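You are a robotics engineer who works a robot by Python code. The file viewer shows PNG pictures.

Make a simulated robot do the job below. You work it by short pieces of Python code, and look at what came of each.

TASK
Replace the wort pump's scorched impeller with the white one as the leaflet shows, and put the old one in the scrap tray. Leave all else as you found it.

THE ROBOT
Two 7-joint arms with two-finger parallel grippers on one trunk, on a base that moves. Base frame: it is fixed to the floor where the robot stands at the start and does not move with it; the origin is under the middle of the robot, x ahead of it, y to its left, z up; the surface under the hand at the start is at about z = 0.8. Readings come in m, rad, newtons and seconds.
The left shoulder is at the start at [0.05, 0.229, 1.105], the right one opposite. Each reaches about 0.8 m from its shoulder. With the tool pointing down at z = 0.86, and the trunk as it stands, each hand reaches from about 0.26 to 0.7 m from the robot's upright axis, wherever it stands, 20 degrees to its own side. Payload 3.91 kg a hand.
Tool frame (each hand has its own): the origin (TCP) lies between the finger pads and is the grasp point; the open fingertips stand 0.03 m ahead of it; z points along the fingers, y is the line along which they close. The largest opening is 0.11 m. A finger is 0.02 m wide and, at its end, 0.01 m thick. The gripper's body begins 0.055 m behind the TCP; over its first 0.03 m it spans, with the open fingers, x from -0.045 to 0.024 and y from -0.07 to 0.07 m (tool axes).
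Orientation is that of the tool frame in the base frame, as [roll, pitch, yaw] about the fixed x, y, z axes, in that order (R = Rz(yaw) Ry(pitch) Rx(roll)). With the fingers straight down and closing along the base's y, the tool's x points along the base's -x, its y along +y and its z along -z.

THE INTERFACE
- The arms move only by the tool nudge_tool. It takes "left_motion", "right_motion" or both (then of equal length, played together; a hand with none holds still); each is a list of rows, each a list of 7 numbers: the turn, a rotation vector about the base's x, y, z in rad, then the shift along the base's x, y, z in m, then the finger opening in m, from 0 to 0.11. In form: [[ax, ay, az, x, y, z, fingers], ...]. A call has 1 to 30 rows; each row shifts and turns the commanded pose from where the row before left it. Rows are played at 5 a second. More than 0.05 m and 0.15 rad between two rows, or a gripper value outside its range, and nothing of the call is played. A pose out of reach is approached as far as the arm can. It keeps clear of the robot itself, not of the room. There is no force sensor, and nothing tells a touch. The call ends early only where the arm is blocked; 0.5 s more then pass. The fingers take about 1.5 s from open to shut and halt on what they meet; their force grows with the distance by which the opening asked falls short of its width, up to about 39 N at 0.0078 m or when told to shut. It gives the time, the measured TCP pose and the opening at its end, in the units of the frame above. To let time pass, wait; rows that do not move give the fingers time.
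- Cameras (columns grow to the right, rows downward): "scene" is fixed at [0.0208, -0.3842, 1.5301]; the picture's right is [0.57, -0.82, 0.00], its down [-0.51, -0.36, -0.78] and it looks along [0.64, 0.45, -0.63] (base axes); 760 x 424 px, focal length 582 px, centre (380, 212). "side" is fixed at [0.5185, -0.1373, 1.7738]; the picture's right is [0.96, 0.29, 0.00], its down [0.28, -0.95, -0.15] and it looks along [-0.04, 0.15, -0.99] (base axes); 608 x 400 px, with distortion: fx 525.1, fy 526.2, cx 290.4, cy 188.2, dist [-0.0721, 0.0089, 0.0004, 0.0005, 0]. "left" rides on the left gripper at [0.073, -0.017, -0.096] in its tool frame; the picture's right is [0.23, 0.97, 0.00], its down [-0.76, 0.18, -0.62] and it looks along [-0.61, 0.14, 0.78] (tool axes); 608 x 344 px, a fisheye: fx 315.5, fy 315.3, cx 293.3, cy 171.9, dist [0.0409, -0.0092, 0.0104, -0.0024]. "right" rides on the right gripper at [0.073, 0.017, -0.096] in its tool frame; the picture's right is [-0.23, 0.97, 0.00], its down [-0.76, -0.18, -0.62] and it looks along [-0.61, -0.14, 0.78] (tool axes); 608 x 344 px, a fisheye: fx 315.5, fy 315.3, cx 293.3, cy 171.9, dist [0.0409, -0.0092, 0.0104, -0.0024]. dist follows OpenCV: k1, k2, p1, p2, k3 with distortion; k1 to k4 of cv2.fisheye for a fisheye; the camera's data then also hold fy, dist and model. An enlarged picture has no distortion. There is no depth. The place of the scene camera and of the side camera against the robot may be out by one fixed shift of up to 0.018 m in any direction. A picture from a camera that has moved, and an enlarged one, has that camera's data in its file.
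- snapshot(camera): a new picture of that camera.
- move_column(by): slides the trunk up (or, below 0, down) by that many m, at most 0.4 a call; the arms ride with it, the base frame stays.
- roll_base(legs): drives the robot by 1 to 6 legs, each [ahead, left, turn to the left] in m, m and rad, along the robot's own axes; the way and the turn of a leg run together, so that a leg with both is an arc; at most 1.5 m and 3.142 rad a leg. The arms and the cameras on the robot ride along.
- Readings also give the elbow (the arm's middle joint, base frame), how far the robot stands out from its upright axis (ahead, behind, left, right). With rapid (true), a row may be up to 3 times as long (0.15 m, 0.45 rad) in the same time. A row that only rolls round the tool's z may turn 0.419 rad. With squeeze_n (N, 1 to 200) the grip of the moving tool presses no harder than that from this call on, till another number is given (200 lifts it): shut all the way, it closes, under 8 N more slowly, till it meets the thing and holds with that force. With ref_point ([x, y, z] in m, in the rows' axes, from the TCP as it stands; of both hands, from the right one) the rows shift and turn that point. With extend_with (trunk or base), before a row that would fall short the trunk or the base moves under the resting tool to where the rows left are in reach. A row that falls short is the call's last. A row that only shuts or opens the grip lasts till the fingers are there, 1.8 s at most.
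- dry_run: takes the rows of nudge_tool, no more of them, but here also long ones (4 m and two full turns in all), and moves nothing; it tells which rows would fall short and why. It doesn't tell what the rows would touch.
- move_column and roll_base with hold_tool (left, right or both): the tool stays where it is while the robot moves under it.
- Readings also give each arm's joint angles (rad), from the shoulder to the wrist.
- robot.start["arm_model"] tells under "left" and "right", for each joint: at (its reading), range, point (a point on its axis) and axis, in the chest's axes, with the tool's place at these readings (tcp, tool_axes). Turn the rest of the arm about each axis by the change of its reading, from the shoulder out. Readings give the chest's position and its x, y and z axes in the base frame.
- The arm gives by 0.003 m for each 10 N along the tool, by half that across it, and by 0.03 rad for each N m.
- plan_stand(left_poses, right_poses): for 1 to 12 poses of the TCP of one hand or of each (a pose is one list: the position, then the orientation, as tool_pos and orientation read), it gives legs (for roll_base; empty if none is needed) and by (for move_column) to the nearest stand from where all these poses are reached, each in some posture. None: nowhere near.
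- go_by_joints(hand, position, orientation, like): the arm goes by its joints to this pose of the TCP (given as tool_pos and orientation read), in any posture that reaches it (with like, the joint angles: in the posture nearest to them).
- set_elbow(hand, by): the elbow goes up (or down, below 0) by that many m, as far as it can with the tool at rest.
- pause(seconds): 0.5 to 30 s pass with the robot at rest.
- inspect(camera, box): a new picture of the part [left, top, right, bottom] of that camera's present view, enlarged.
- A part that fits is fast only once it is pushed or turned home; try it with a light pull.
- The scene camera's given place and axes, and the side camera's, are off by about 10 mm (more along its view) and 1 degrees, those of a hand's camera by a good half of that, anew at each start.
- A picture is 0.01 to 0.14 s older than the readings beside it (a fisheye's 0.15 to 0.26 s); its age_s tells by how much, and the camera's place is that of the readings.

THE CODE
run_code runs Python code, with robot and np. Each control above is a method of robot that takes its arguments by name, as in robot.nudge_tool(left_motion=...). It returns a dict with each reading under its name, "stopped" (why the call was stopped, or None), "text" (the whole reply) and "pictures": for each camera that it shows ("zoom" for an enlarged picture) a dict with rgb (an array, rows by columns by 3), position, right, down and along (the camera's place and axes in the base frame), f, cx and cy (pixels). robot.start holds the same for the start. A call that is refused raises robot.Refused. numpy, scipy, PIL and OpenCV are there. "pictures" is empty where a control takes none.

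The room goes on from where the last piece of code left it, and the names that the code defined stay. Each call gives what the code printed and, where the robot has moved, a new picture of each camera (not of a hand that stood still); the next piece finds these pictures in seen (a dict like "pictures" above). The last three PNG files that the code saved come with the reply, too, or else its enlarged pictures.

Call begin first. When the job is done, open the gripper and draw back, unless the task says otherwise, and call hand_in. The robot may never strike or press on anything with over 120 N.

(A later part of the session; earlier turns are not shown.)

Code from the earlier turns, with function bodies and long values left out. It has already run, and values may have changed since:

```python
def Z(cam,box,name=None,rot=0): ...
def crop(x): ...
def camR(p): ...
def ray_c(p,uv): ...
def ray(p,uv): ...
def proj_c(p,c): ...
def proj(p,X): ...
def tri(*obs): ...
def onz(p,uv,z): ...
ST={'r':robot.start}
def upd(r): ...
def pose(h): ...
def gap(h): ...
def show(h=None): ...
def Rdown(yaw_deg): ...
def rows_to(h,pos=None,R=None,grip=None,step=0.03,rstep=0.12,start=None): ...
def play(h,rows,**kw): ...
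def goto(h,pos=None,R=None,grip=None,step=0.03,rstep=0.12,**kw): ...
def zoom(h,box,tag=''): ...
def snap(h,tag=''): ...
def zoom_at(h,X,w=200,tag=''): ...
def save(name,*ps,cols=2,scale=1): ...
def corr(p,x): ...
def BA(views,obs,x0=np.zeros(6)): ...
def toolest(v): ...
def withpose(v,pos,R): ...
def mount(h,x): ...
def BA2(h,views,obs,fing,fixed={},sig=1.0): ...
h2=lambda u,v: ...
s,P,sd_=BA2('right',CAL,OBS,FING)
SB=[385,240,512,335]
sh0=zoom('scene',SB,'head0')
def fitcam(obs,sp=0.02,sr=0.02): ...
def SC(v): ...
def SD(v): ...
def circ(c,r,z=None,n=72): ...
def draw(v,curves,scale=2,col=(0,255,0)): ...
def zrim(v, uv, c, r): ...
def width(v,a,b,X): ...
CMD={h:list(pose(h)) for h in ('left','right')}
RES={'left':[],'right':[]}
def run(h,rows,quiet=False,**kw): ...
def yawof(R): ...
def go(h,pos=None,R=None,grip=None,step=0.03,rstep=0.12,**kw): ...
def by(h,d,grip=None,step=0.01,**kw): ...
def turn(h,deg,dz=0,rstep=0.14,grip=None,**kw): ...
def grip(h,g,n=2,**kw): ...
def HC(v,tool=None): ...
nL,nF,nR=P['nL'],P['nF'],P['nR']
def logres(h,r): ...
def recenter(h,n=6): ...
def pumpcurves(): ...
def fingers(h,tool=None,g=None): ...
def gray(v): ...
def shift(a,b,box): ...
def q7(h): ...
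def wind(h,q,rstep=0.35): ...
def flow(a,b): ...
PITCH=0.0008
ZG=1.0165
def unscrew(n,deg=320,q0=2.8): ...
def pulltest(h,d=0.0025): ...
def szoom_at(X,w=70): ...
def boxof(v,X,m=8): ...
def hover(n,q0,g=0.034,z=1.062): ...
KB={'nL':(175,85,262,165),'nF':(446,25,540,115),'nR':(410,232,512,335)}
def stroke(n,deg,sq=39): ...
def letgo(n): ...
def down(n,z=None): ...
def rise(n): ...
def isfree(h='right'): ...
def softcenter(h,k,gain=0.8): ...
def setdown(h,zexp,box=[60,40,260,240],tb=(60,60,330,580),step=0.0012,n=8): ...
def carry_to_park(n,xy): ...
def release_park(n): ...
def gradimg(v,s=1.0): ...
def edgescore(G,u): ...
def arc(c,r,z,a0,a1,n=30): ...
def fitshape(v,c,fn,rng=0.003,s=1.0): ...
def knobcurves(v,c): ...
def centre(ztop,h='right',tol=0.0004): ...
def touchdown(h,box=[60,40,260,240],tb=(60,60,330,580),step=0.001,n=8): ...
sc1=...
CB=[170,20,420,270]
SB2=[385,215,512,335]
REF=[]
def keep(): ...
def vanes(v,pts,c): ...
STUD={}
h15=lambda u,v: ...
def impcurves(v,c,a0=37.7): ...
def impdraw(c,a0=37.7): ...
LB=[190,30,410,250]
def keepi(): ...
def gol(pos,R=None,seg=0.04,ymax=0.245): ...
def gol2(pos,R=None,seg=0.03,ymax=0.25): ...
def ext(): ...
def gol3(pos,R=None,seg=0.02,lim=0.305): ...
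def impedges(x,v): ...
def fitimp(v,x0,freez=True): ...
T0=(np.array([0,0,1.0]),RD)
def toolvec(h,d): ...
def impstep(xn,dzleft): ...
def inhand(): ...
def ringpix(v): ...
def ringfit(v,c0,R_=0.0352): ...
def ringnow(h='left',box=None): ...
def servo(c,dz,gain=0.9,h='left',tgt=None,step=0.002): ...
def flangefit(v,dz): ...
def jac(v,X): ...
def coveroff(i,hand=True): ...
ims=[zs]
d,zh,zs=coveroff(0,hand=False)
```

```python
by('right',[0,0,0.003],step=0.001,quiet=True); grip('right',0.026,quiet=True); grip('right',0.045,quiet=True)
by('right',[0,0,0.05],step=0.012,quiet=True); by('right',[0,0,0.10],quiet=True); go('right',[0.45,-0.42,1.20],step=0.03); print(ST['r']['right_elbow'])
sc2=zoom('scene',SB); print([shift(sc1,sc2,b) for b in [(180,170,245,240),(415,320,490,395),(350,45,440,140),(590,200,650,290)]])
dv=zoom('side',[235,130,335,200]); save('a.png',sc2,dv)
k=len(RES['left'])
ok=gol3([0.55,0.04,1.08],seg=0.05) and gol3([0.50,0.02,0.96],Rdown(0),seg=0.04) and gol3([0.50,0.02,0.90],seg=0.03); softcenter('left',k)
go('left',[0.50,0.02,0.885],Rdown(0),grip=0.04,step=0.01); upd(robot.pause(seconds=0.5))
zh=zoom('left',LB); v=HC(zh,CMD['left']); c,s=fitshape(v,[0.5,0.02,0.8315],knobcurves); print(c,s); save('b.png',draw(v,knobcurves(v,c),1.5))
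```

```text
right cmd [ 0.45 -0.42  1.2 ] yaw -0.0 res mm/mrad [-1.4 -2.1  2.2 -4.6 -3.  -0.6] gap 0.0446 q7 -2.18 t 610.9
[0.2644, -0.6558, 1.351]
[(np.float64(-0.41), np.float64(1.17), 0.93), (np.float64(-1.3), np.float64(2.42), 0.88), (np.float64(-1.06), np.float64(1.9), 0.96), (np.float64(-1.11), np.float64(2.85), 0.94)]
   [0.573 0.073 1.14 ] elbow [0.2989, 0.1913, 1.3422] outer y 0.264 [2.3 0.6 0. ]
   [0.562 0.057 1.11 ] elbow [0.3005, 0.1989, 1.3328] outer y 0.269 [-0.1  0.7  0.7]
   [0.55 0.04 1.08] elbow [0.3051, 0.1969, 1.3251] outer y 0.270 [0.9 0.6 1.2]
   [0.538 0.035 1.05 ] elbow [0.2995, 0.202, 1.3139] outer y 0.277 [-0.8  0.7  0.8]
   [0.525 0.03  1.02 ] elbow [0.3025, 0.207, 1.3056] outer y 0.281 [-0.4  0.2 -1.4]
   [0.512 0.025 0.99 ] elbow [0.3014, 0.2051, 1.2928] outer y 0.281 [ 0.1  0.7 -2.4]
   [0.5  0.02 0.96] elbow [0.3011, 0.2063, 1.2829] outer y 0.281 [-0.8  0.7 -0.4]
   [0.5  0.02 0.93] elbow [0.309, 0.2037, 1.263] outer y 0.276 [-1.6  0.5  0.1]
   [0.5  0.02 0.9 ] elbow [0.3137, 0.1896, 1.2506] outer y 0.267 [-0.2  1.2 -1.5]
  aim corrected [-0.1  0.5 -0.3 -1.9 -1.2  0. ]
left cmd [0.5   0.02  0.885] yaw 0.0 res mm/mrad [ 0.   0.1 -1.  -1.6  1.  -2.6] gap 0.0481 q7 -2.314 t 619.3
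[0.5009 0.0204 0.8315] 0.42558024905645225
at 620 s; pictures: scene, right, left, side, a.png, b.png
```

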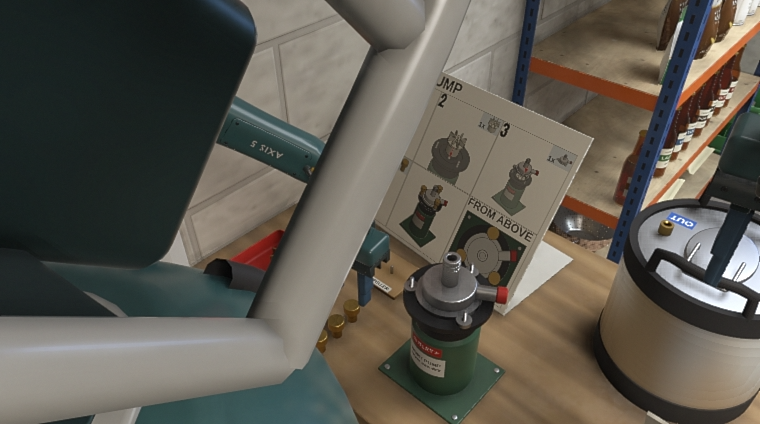

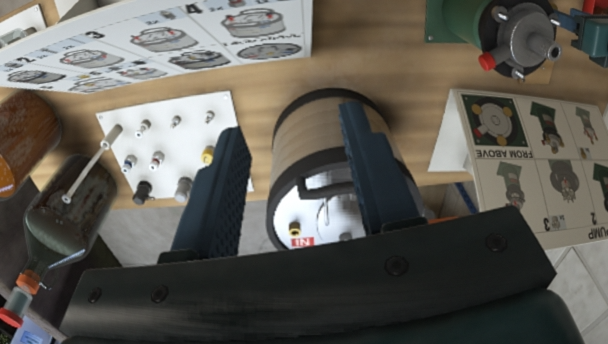

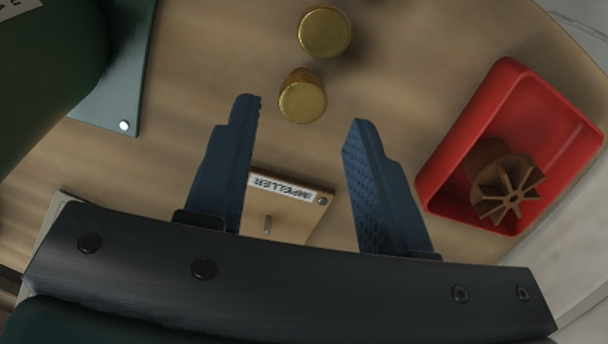

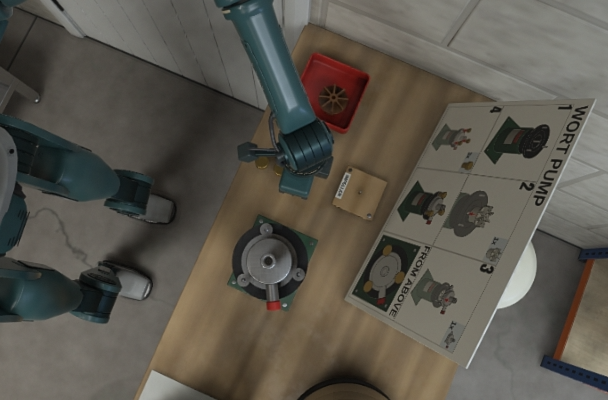

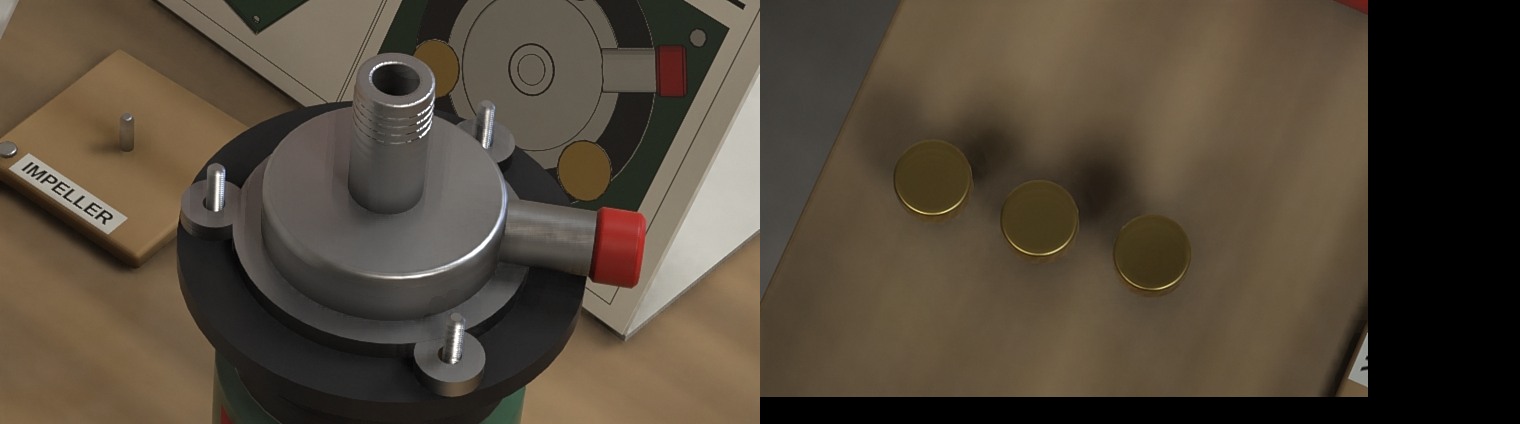

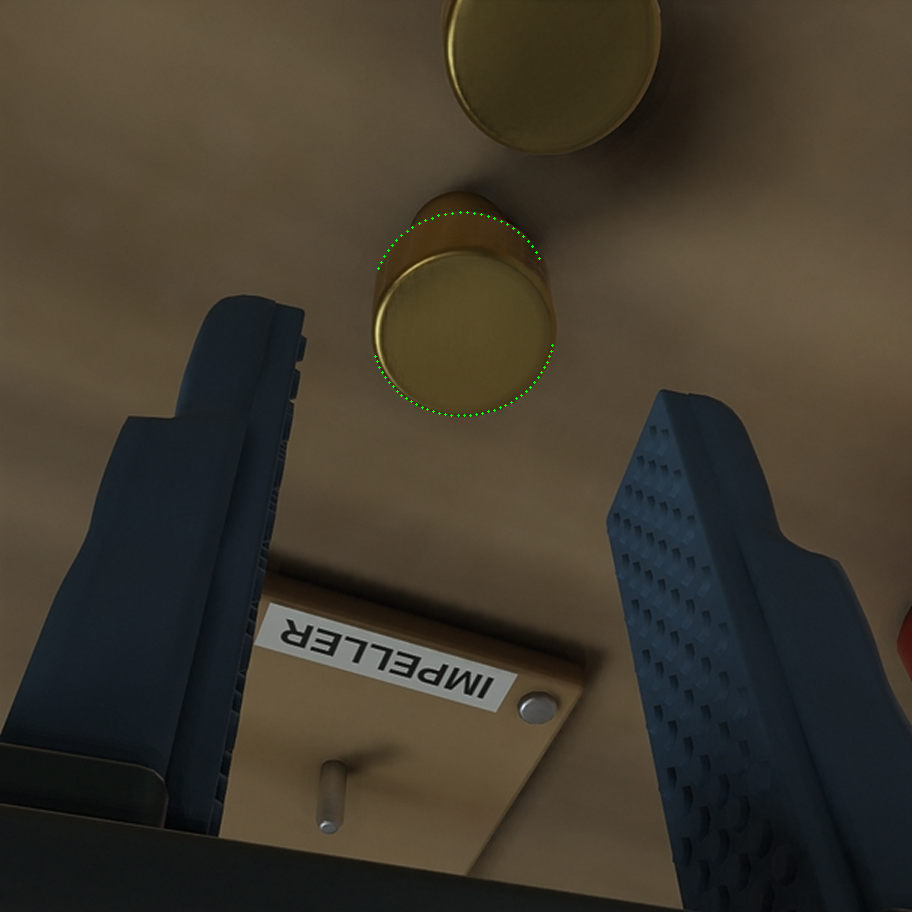

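```python
L='left'; YB=-0.0005
def knobtool(dz=0.019,rng=0.003):
    upd(robot.pause(seconds=0.5)); z=zoom(L,LB); v=HC(z,T0); c,s=fitshape(v,[0,YB,1-dz],knobcurves,rng=rng); d=c-[0,YB,1-dz]
    print('  knob offset mm',(d*1000).round(1)[:2],'score %.2f'%s); return d,s,draw(v,knobcurves(v,c),1)
def centreL(dz=0.019,tol=0.00035):
    d,s,im=knobtool(dz)
    if s>0.25 and np.linalg.norm(d)>tol: by(L,toolvec(L,d),quiet=True)
    return im
def pick(xy):
    go(L,[xy[0],xy[1],0.865],step=0.008,quiet=True); go(L,[xy[0],xy[1],0.851],step=0.005)
    ims=[centreL()]; ims.append(centreL())
    grip(L,0.0,squeeze_n=20); by(L,[0,0,0.02],step=0.006,quiet=True); d,s,im=knobtool(); ims.append(im); return d,ims
def carry(n,yaw):
    c=STUD[n]; k=len(RES[L]); p=CMD[L][0].copy()
    ok=gol3([p[0],p[1],0.93],seg=0.06) and gol3([0.50,0.0,1.0],seg=0.09) and gol3([0.50,-0.03,1.09],seg=0.1) and gol3([c[0],c[1],1.095],seg=0.08)
    assert ok
    turn(L,yaw-yawof(CMD[L][1]),rstep=0.25); softcenter(L,k); go(L,[c[0],c[1],1.075],Rdown(yaw),step=0.01,quiet=True); go(L,[c[0],c[1],1.06],step=0.006)
inh,ims=pick(c); save('a.png',*ims,cols=3)
carry('nL',113); upd(robot.pause(seconds=0.5))
zh=zoom(L,LB); zs=zoom('scene',SB2)
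def nutdraw(c): return [circ(c,.0121,n=40),circ(c,.0078,c[2]-0.0327,n=40)]
def nutpos(): return CMD[L][0]+toolvec(L,inh+[0,0,-0.019])
save('b.png',draw(HC(zh,CMD[L]),[circ(STUD['nL'],.0015,n=12),circ(STUD['nL'],.0025,.965,n=12)],2)); save('c.png',draw(SC(zs),nutdraw(nutpos()),2))
```

```text
left cmd [0.5009 0.0204 0.851 ] yaw 0.0 res mm/mrad [ 0.5 -0.3  0.2 -1.6  3.  -2.6] gap 0.0399 q7 -2.335 t 621.7
  knob offset mm [-1.8  0.7] score 0.46
  knob offset mm [0.1 0.6] score 0.46
left cmd [0.4992 0.0217 0.851 ] yaw 0.0 res mm/mrad [ 1.3 -0.6  1.  -1.6  3.  -2.6] gap 0.0243 q7 -2.334 t 625.1
  knob offset mm [-0.   0.3] score 0.41
   [0.499 0.022 0.93 ] elbow [0.3064, 0.1997, 1.2691] outer y 0.276 [-1.8  0.1 -0.1]
   [0.5 0.  1. ] elbow [0.305, 0.1975, 1.3006] outer y 0.273 [-1.8 -3.6 -0.4]
   [ 0.5  -0.03  1.09] elbow [0.3005, 0.1865, 1.3359] outer y 0.261 [-0.7 -1.   1.9]
   [ 0.477 -0.1    1.095] elbow [0.3206, 0.1507, 1.3509] outer y 0.219 [-0.7 -1.3  1. ]
left cmd [ 0.4766 -0.0995  1.095 ] yaw 113.0 res mm/mrad [-0.  -1.1  0.4  3.6  0.   0.6] gap 0.0243 q7 -0.14 t 633.6
  aim corrected [-0.8 -1.1  0.4 -0.1  0.1 -0.4]
left cmd [ 0.4766 -0.0995  1.06  ] yaw 113.0 res mm/mrad [ 0.2  0.3 -1.   3.6 -3.   5.6] gap 0.0243 q7 -0.127 t 635.5
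at 636 s; pictures: scene, left, side, a.png, b.png, c.png
```

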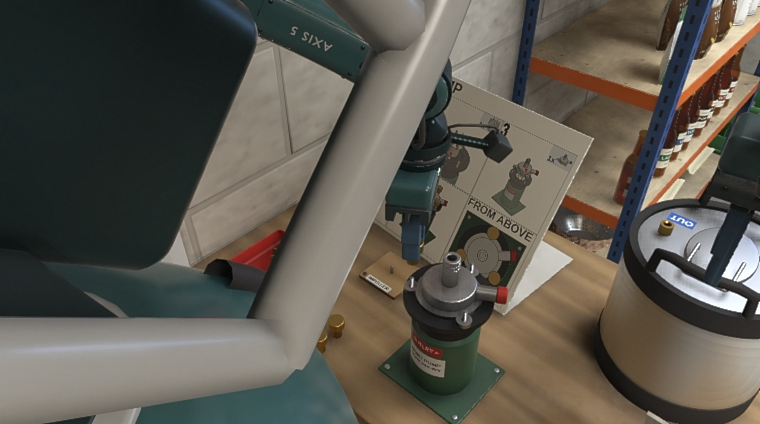

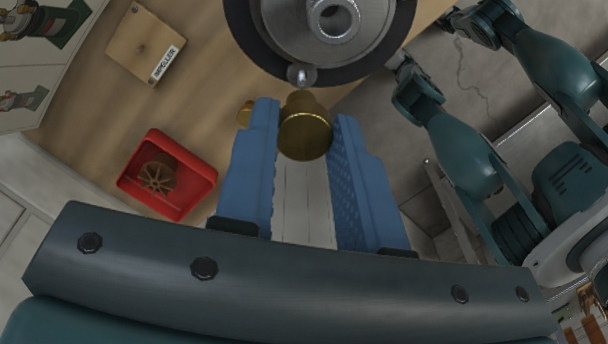

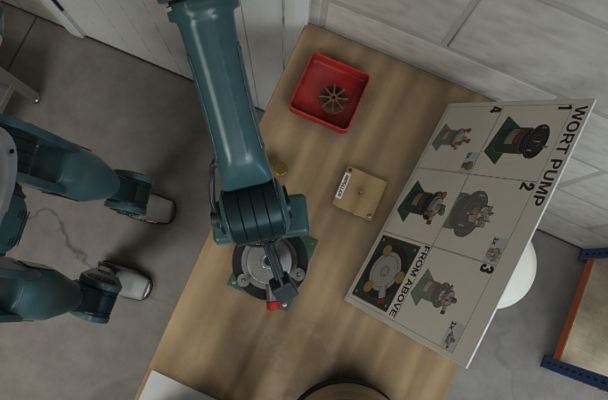

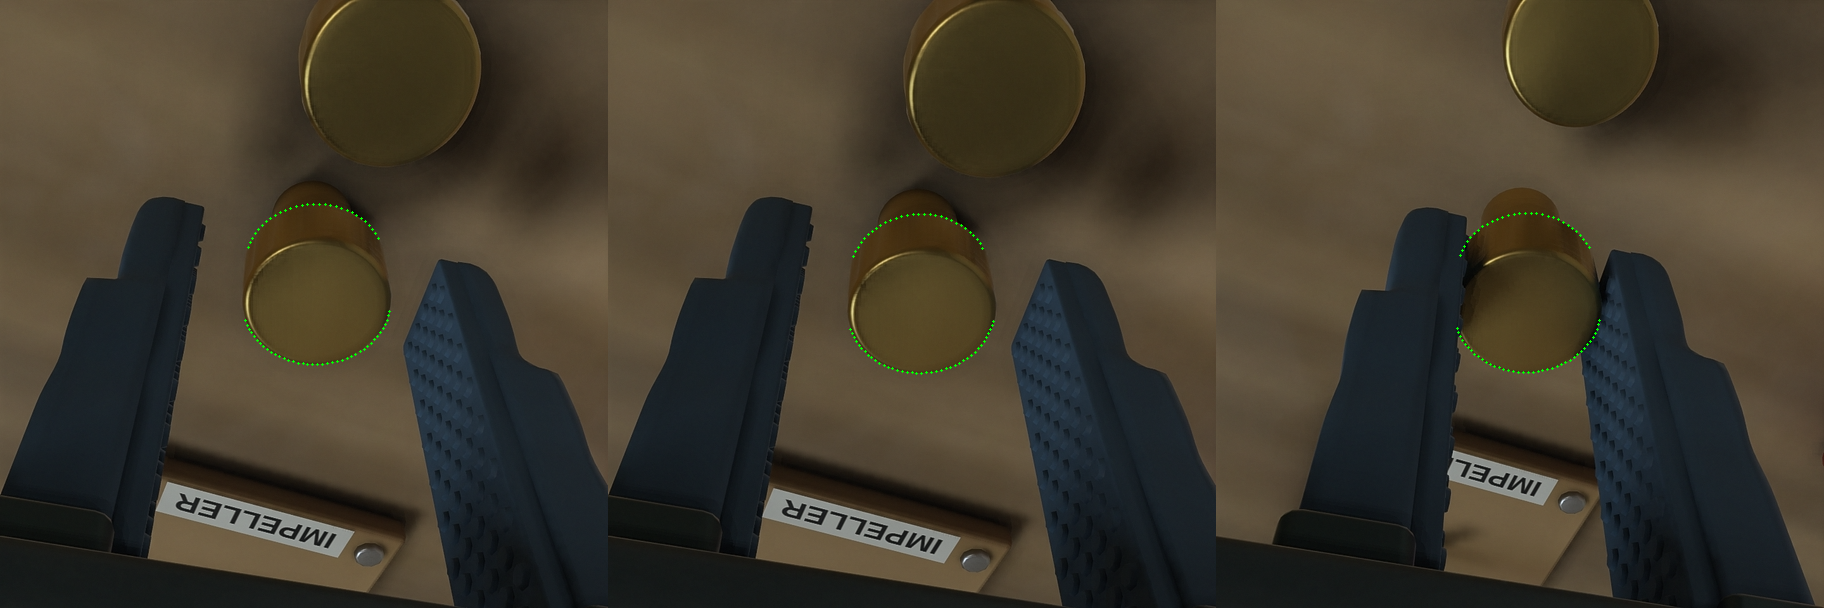

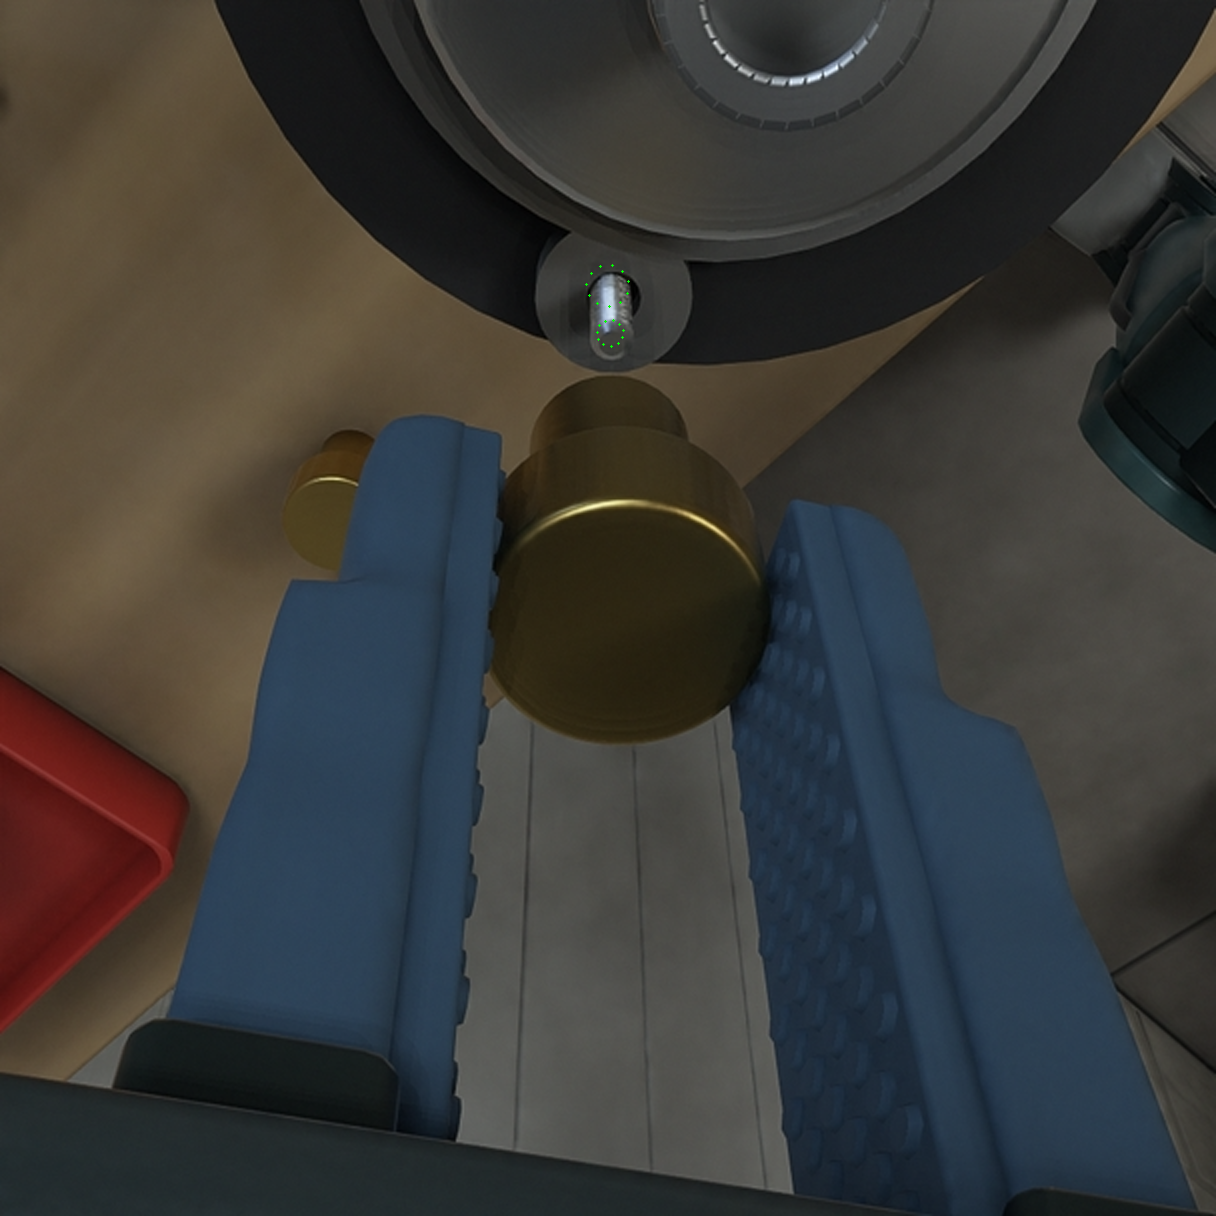

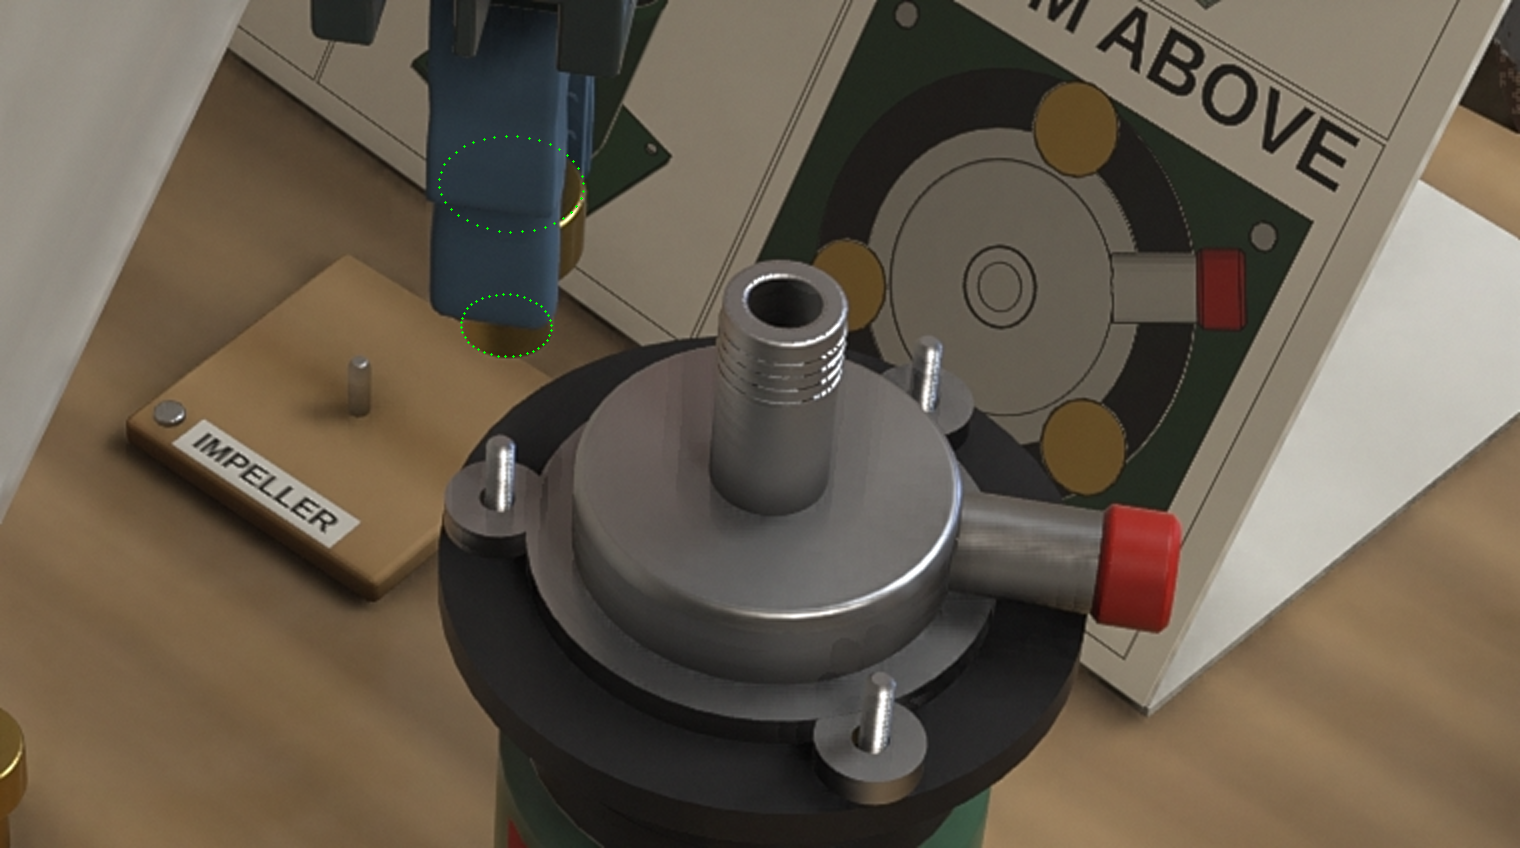

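```python
def studoff(zh,uv):
    X=onz(HC(zh,CMD[L]),uv,0.979); d=X-CMD[L][0]; d[2]=0; d-=toolvec(L,inh+[0,YB,0]); print('stud offset mm',(d*1000).round(2)); return d
d=studoff(zh,h2(612,341))
def sinkstep(dz,n,d=np.zeros(3),step=0.002):
    a=zoom('scene',SB2); p=nutpos(); vs=SC(a)
    bx=boxof(vs,np.vstack([circ(p+[0,0,0.008],.014),circ(p-[0,0,.012],.014)]),4)
    by(L,d+[0,0,-dz],step=step,quiet=True); upd(robot.pause(seconds=0.5)); b=zoom('scene',SB2); s=shift(a,b,bx); J=jac(vs,p)
    m=-s[1]/J[1,2]; print('  z cmd %.4f read %.4f  sank %.1f of %.1f mm, side %.1f px, match %.2f'%(CMD[L][0][2],pose(L)[0][2],m,dz*1000,s[0]-J[0,2]*-m,s[2])); return m/1000,b
ims=[]
by(L,d*0.6+[0,0,-0.012],step=0.004,quiet=True)
for dz in (0.012,0.004,0.003,0.003,0.003):
    m,b=sinkstep(dz,'nL'); ims.append(draw(SC(b),nutdraw(nutpos()),1))
    if m<0.4*dz: break
save('a.png',*ims); save('b.png',zoom(L,LB))
```

```text
stud offset mm [-1.03  0.6  -0.  ]
  z cmd 1.0360 read 1.0360  sank 10.9 of 12.0 mm, side -2.2 px, match 0.81
  z cmd 1.0320 read 1.0323  sank 2.4 of 4.0 mm, side 1.5 px, match 0.85
  z cmd 1.0290 read 1.0284  sank 3.9 of 3.0 mm, side 0.7 px, match 0.87
  z cmd 1.0260 read 1.0261  sank 2.7 of 3.0 mm, side -0.2 px, match 0.88
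  z cmd 1.0230 read 1.0243  sank 2.3 of 3.0 mm, side 0.1 px, match 0.88
at 645 s; pictures: scene, left, side, a.png, b.png
```

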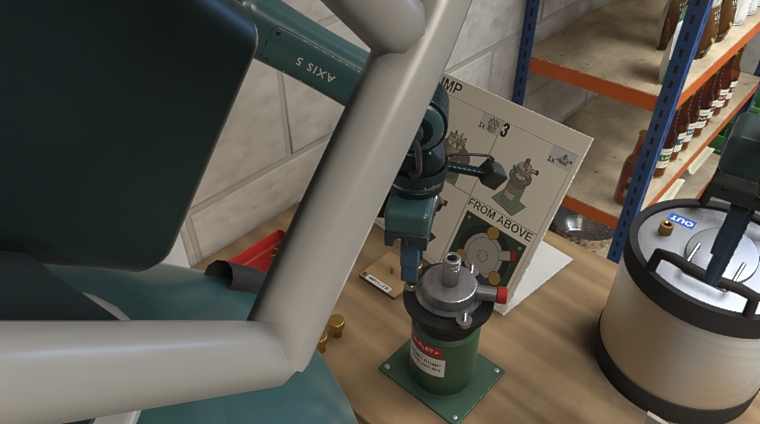

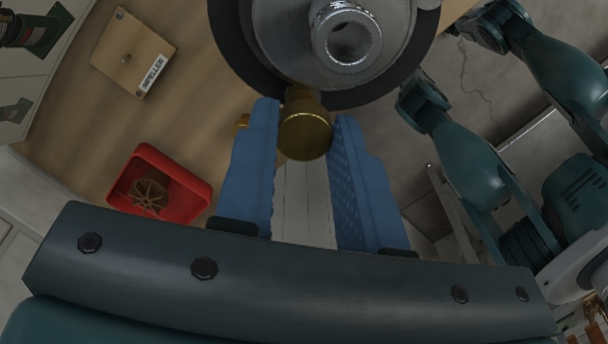

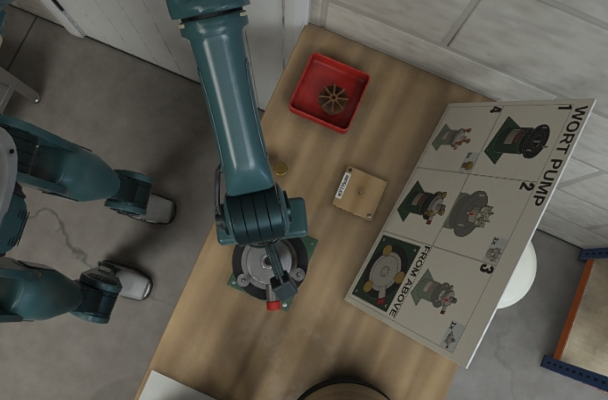

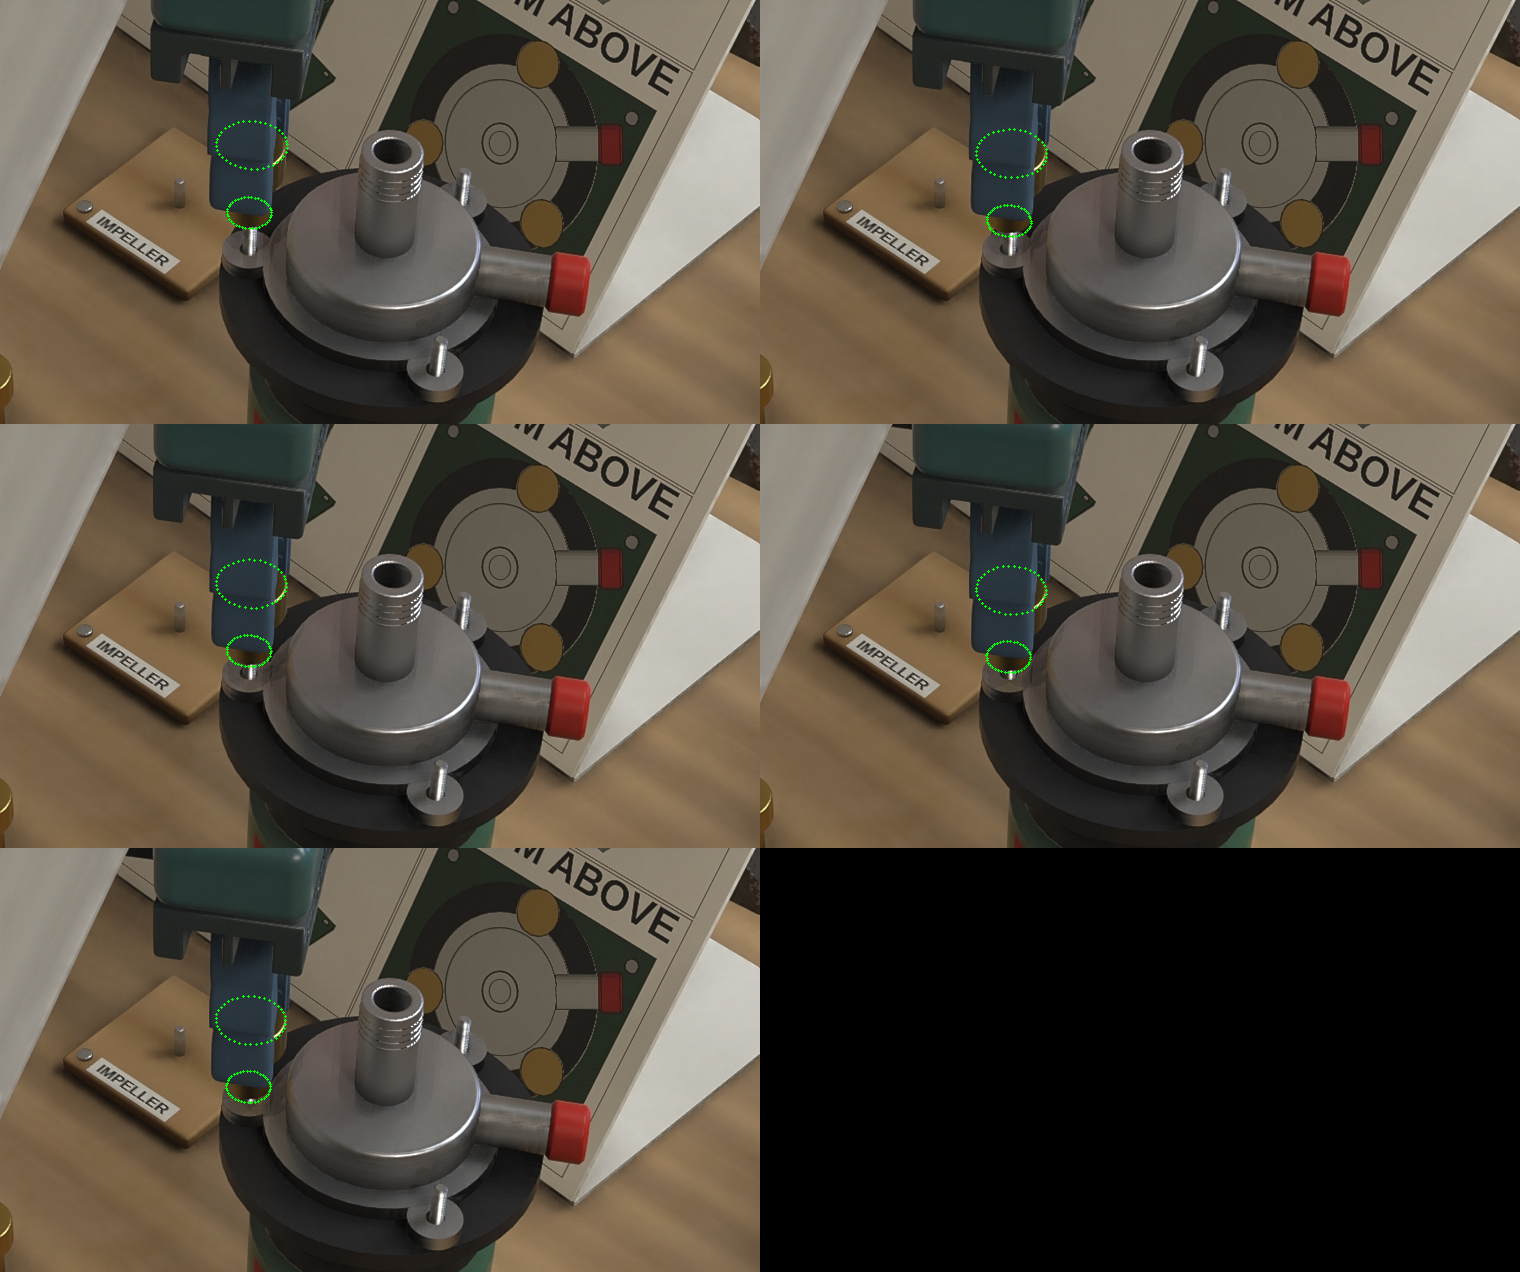

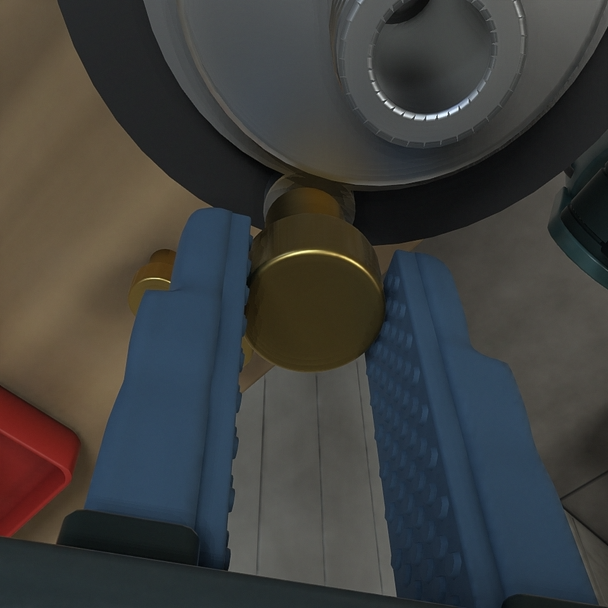

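```python
by(L,[0.0003,-0.0003,0],quiet=True)
turn(L,293-113,rstep=0.2) if q7(L)+np.pi<2.9 else turn(L,np.degrees(2.78-q7(L)),rstep=0.2)
for dz in (0.002,0.0015,0.0015,0.0015):
    m,b=sinkstep(dz,'nL',step=0.001)
    if m<0.3*dz and CMD[L][0][2]<1.0195: break
save('a.png',b,zoom(L,LB)); print(q7(L),yawof(CMD[L][1]))
```

```text
left cmd [ 0.4763 -0.0995  1.023 ] yaw -82.0 res mm/mrad [ 1.4  0.1 -1.1  2.6 -0.  -1.4] gap 0.0238 q7 2.766 t 648.6
  z cmd 1.0210 read 1.0207  sank 2.9 of 2.0 mm, side -0.5 px, match 0.91
  z cmd 1.0195 read 1.0207  sank -0.0 of 1.5 mm, side 0.1 px, match 0.99
2.765 -82.04545078183614
at 651 s; pictures: scene, left, side, a.png
```

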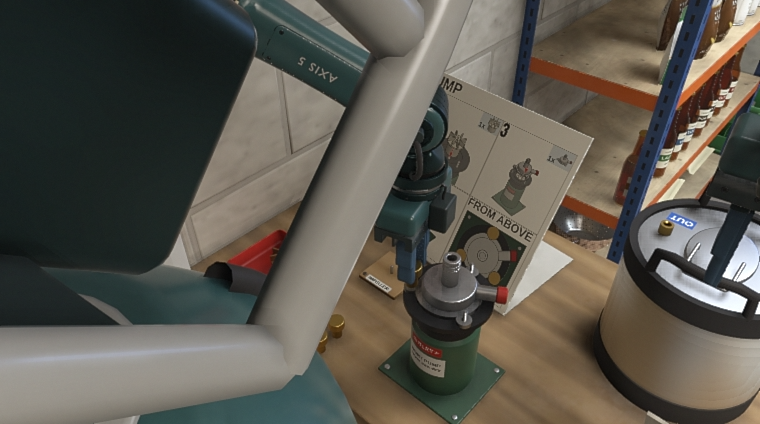

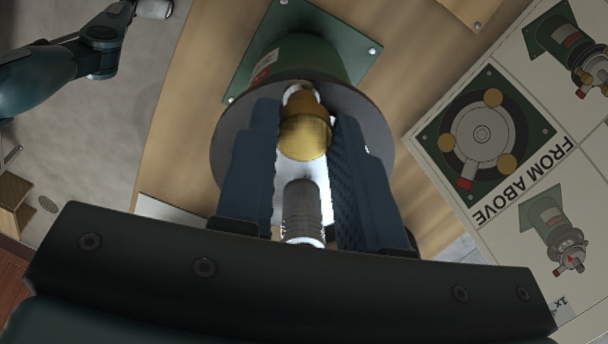

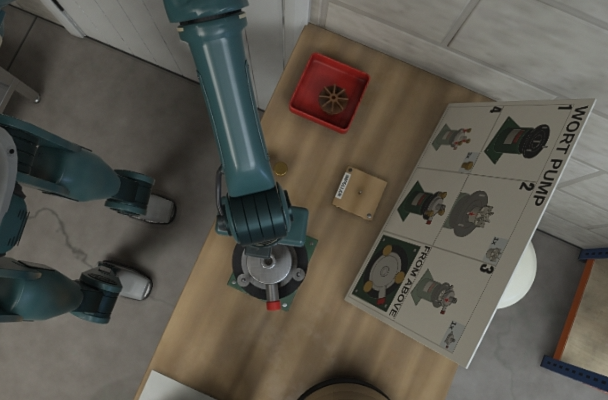

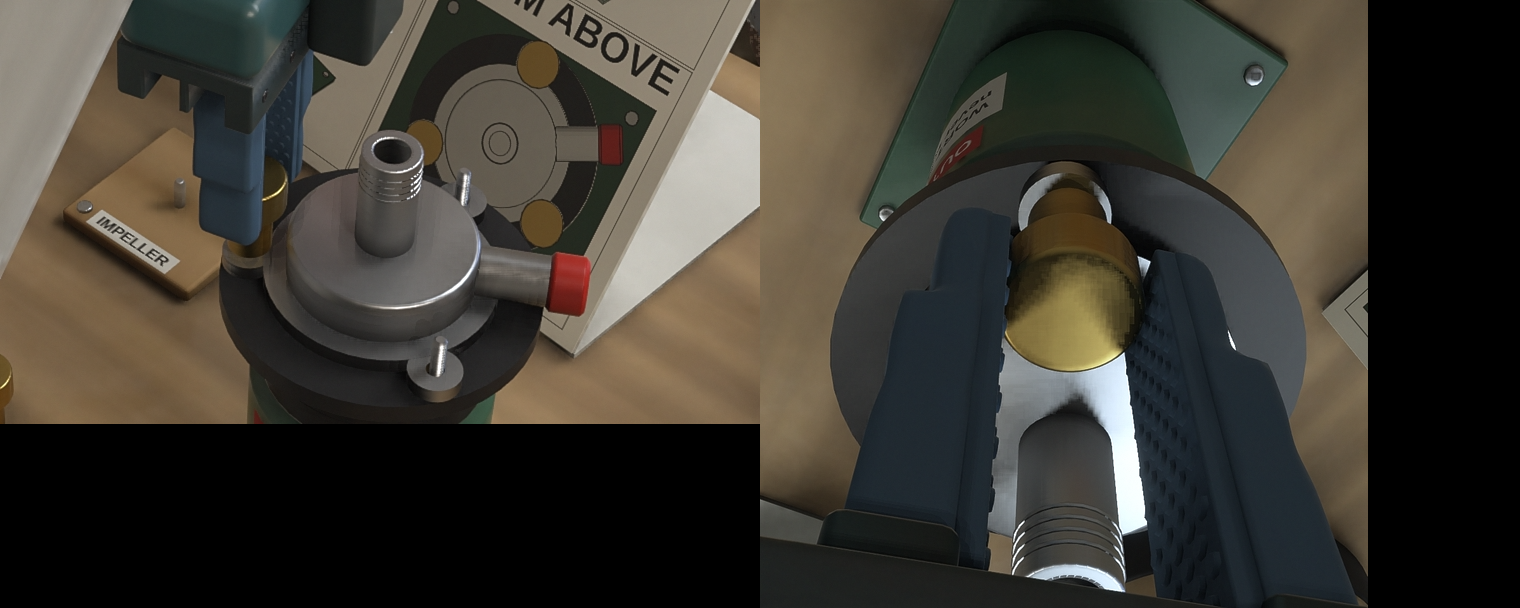

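```python
TI={}; RISE={}
def strokeL(n,deg,sq=20,rstep=0.2):
    grip(L,0.0,squeeze_n=sq,quiet=True)
    turn(L,-deg,dz=-deg/360*PITCH,rstep=rstep); TI[n]=TI.get(n,0)+deg; upd(robot.pause(seconds=0.5))
def letgoL(): 
    grip(L,0.032,quiet=True); by(L,[0,0,1.062-CMD[L][0][2]],step=0.015,quiet=True)
def riseL(n):
    s1=zoom('scene',SB); s=shift(sh0,s1,KB[n]); k=-jac(SC(sh0),P[n])[1,2]; RISE[n]=-s[1]/k/1000
    print('  ',n,'turned in',TI.get(n),'above first height mm %.2f'%(-s[1]/k),'side px',s[0],'match',s[2]); return s1
VIEWYAW={'nL':23,'nR':23,'nF':23}
def hoverL(n,q0,measure=True):
    c=STUD[n]; k=len(RES[L])
    go(L,[c[0],c[1],1.068],grip=0.034,step=0.015,quiet=True)
    s1=None
    if measure:
        cur=np.degrees(q7(L)+2.08); turn(L,((VIEWYAW[n]-yawof(CMD[L][1]))%180),rstep=0.35,quiet=True) if q7(L)<-0.4 else None
        upd(robot.pause(seconds=0.5)); s1=riseL(n)
    d=np.degrees(q0-q7(L))
    for i in range(2): turn(L,d/2,rstep=0.35,quiet=True)
    softcenter(L,k,0.75); go(L,[c[0],c[1],1.06],Rdown(yawof(CMD[L][1])),quiet=True); return s1
def downL(n,push=0.0):
    c=STUD[n]; z=ZG+max(RISE[n],0)
    go(L,[c[0],c[1],z+0.012],step=0.012,quiet=True); go(L,[c[0],c[1],z],step=0.006,quiet=True)
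    return centreL()
strokeL('nL',315); letgoL(); s1=hoverL('nL',2.77); im=downL('nL')
strokeL('nL',315); letgoL(); s2=hoverL('nL',2.77)
save('a.png',s1,s2,im)
```

```text
left cmd [ 0.4763 -0.0995  1.0188] yaw -37.0 res mm/mrad [-0.2  0.5  1.   3.6  0.   5. ] gap 0.0238 q7 -2.665 t 657.2
   nL turned in 315 above first height mm 2.35 side px -0.09 match 0.84
  aim corrected [ 0.5  1.1  0.3  0.9 -0.5 -1.9]
  knob offset mm [-0.5  1.2] score 0.48
left cmd [ 0.4778 -0.0989  1.0181] yaw -39.4 res mm/mrad [-0.9  0.8 -0.7  0.6  1.   4.1] gap 0.0239 q7 -2.704 t 676.1
   nL turned in 630 above first height mm 1.66 side px -0.33 match 0.83
  aim corrected [ 0.2 -0.2  1.1 -0.8  0.5 -0.4]
at 685 s; pictures: scene, left, side, a.png
```

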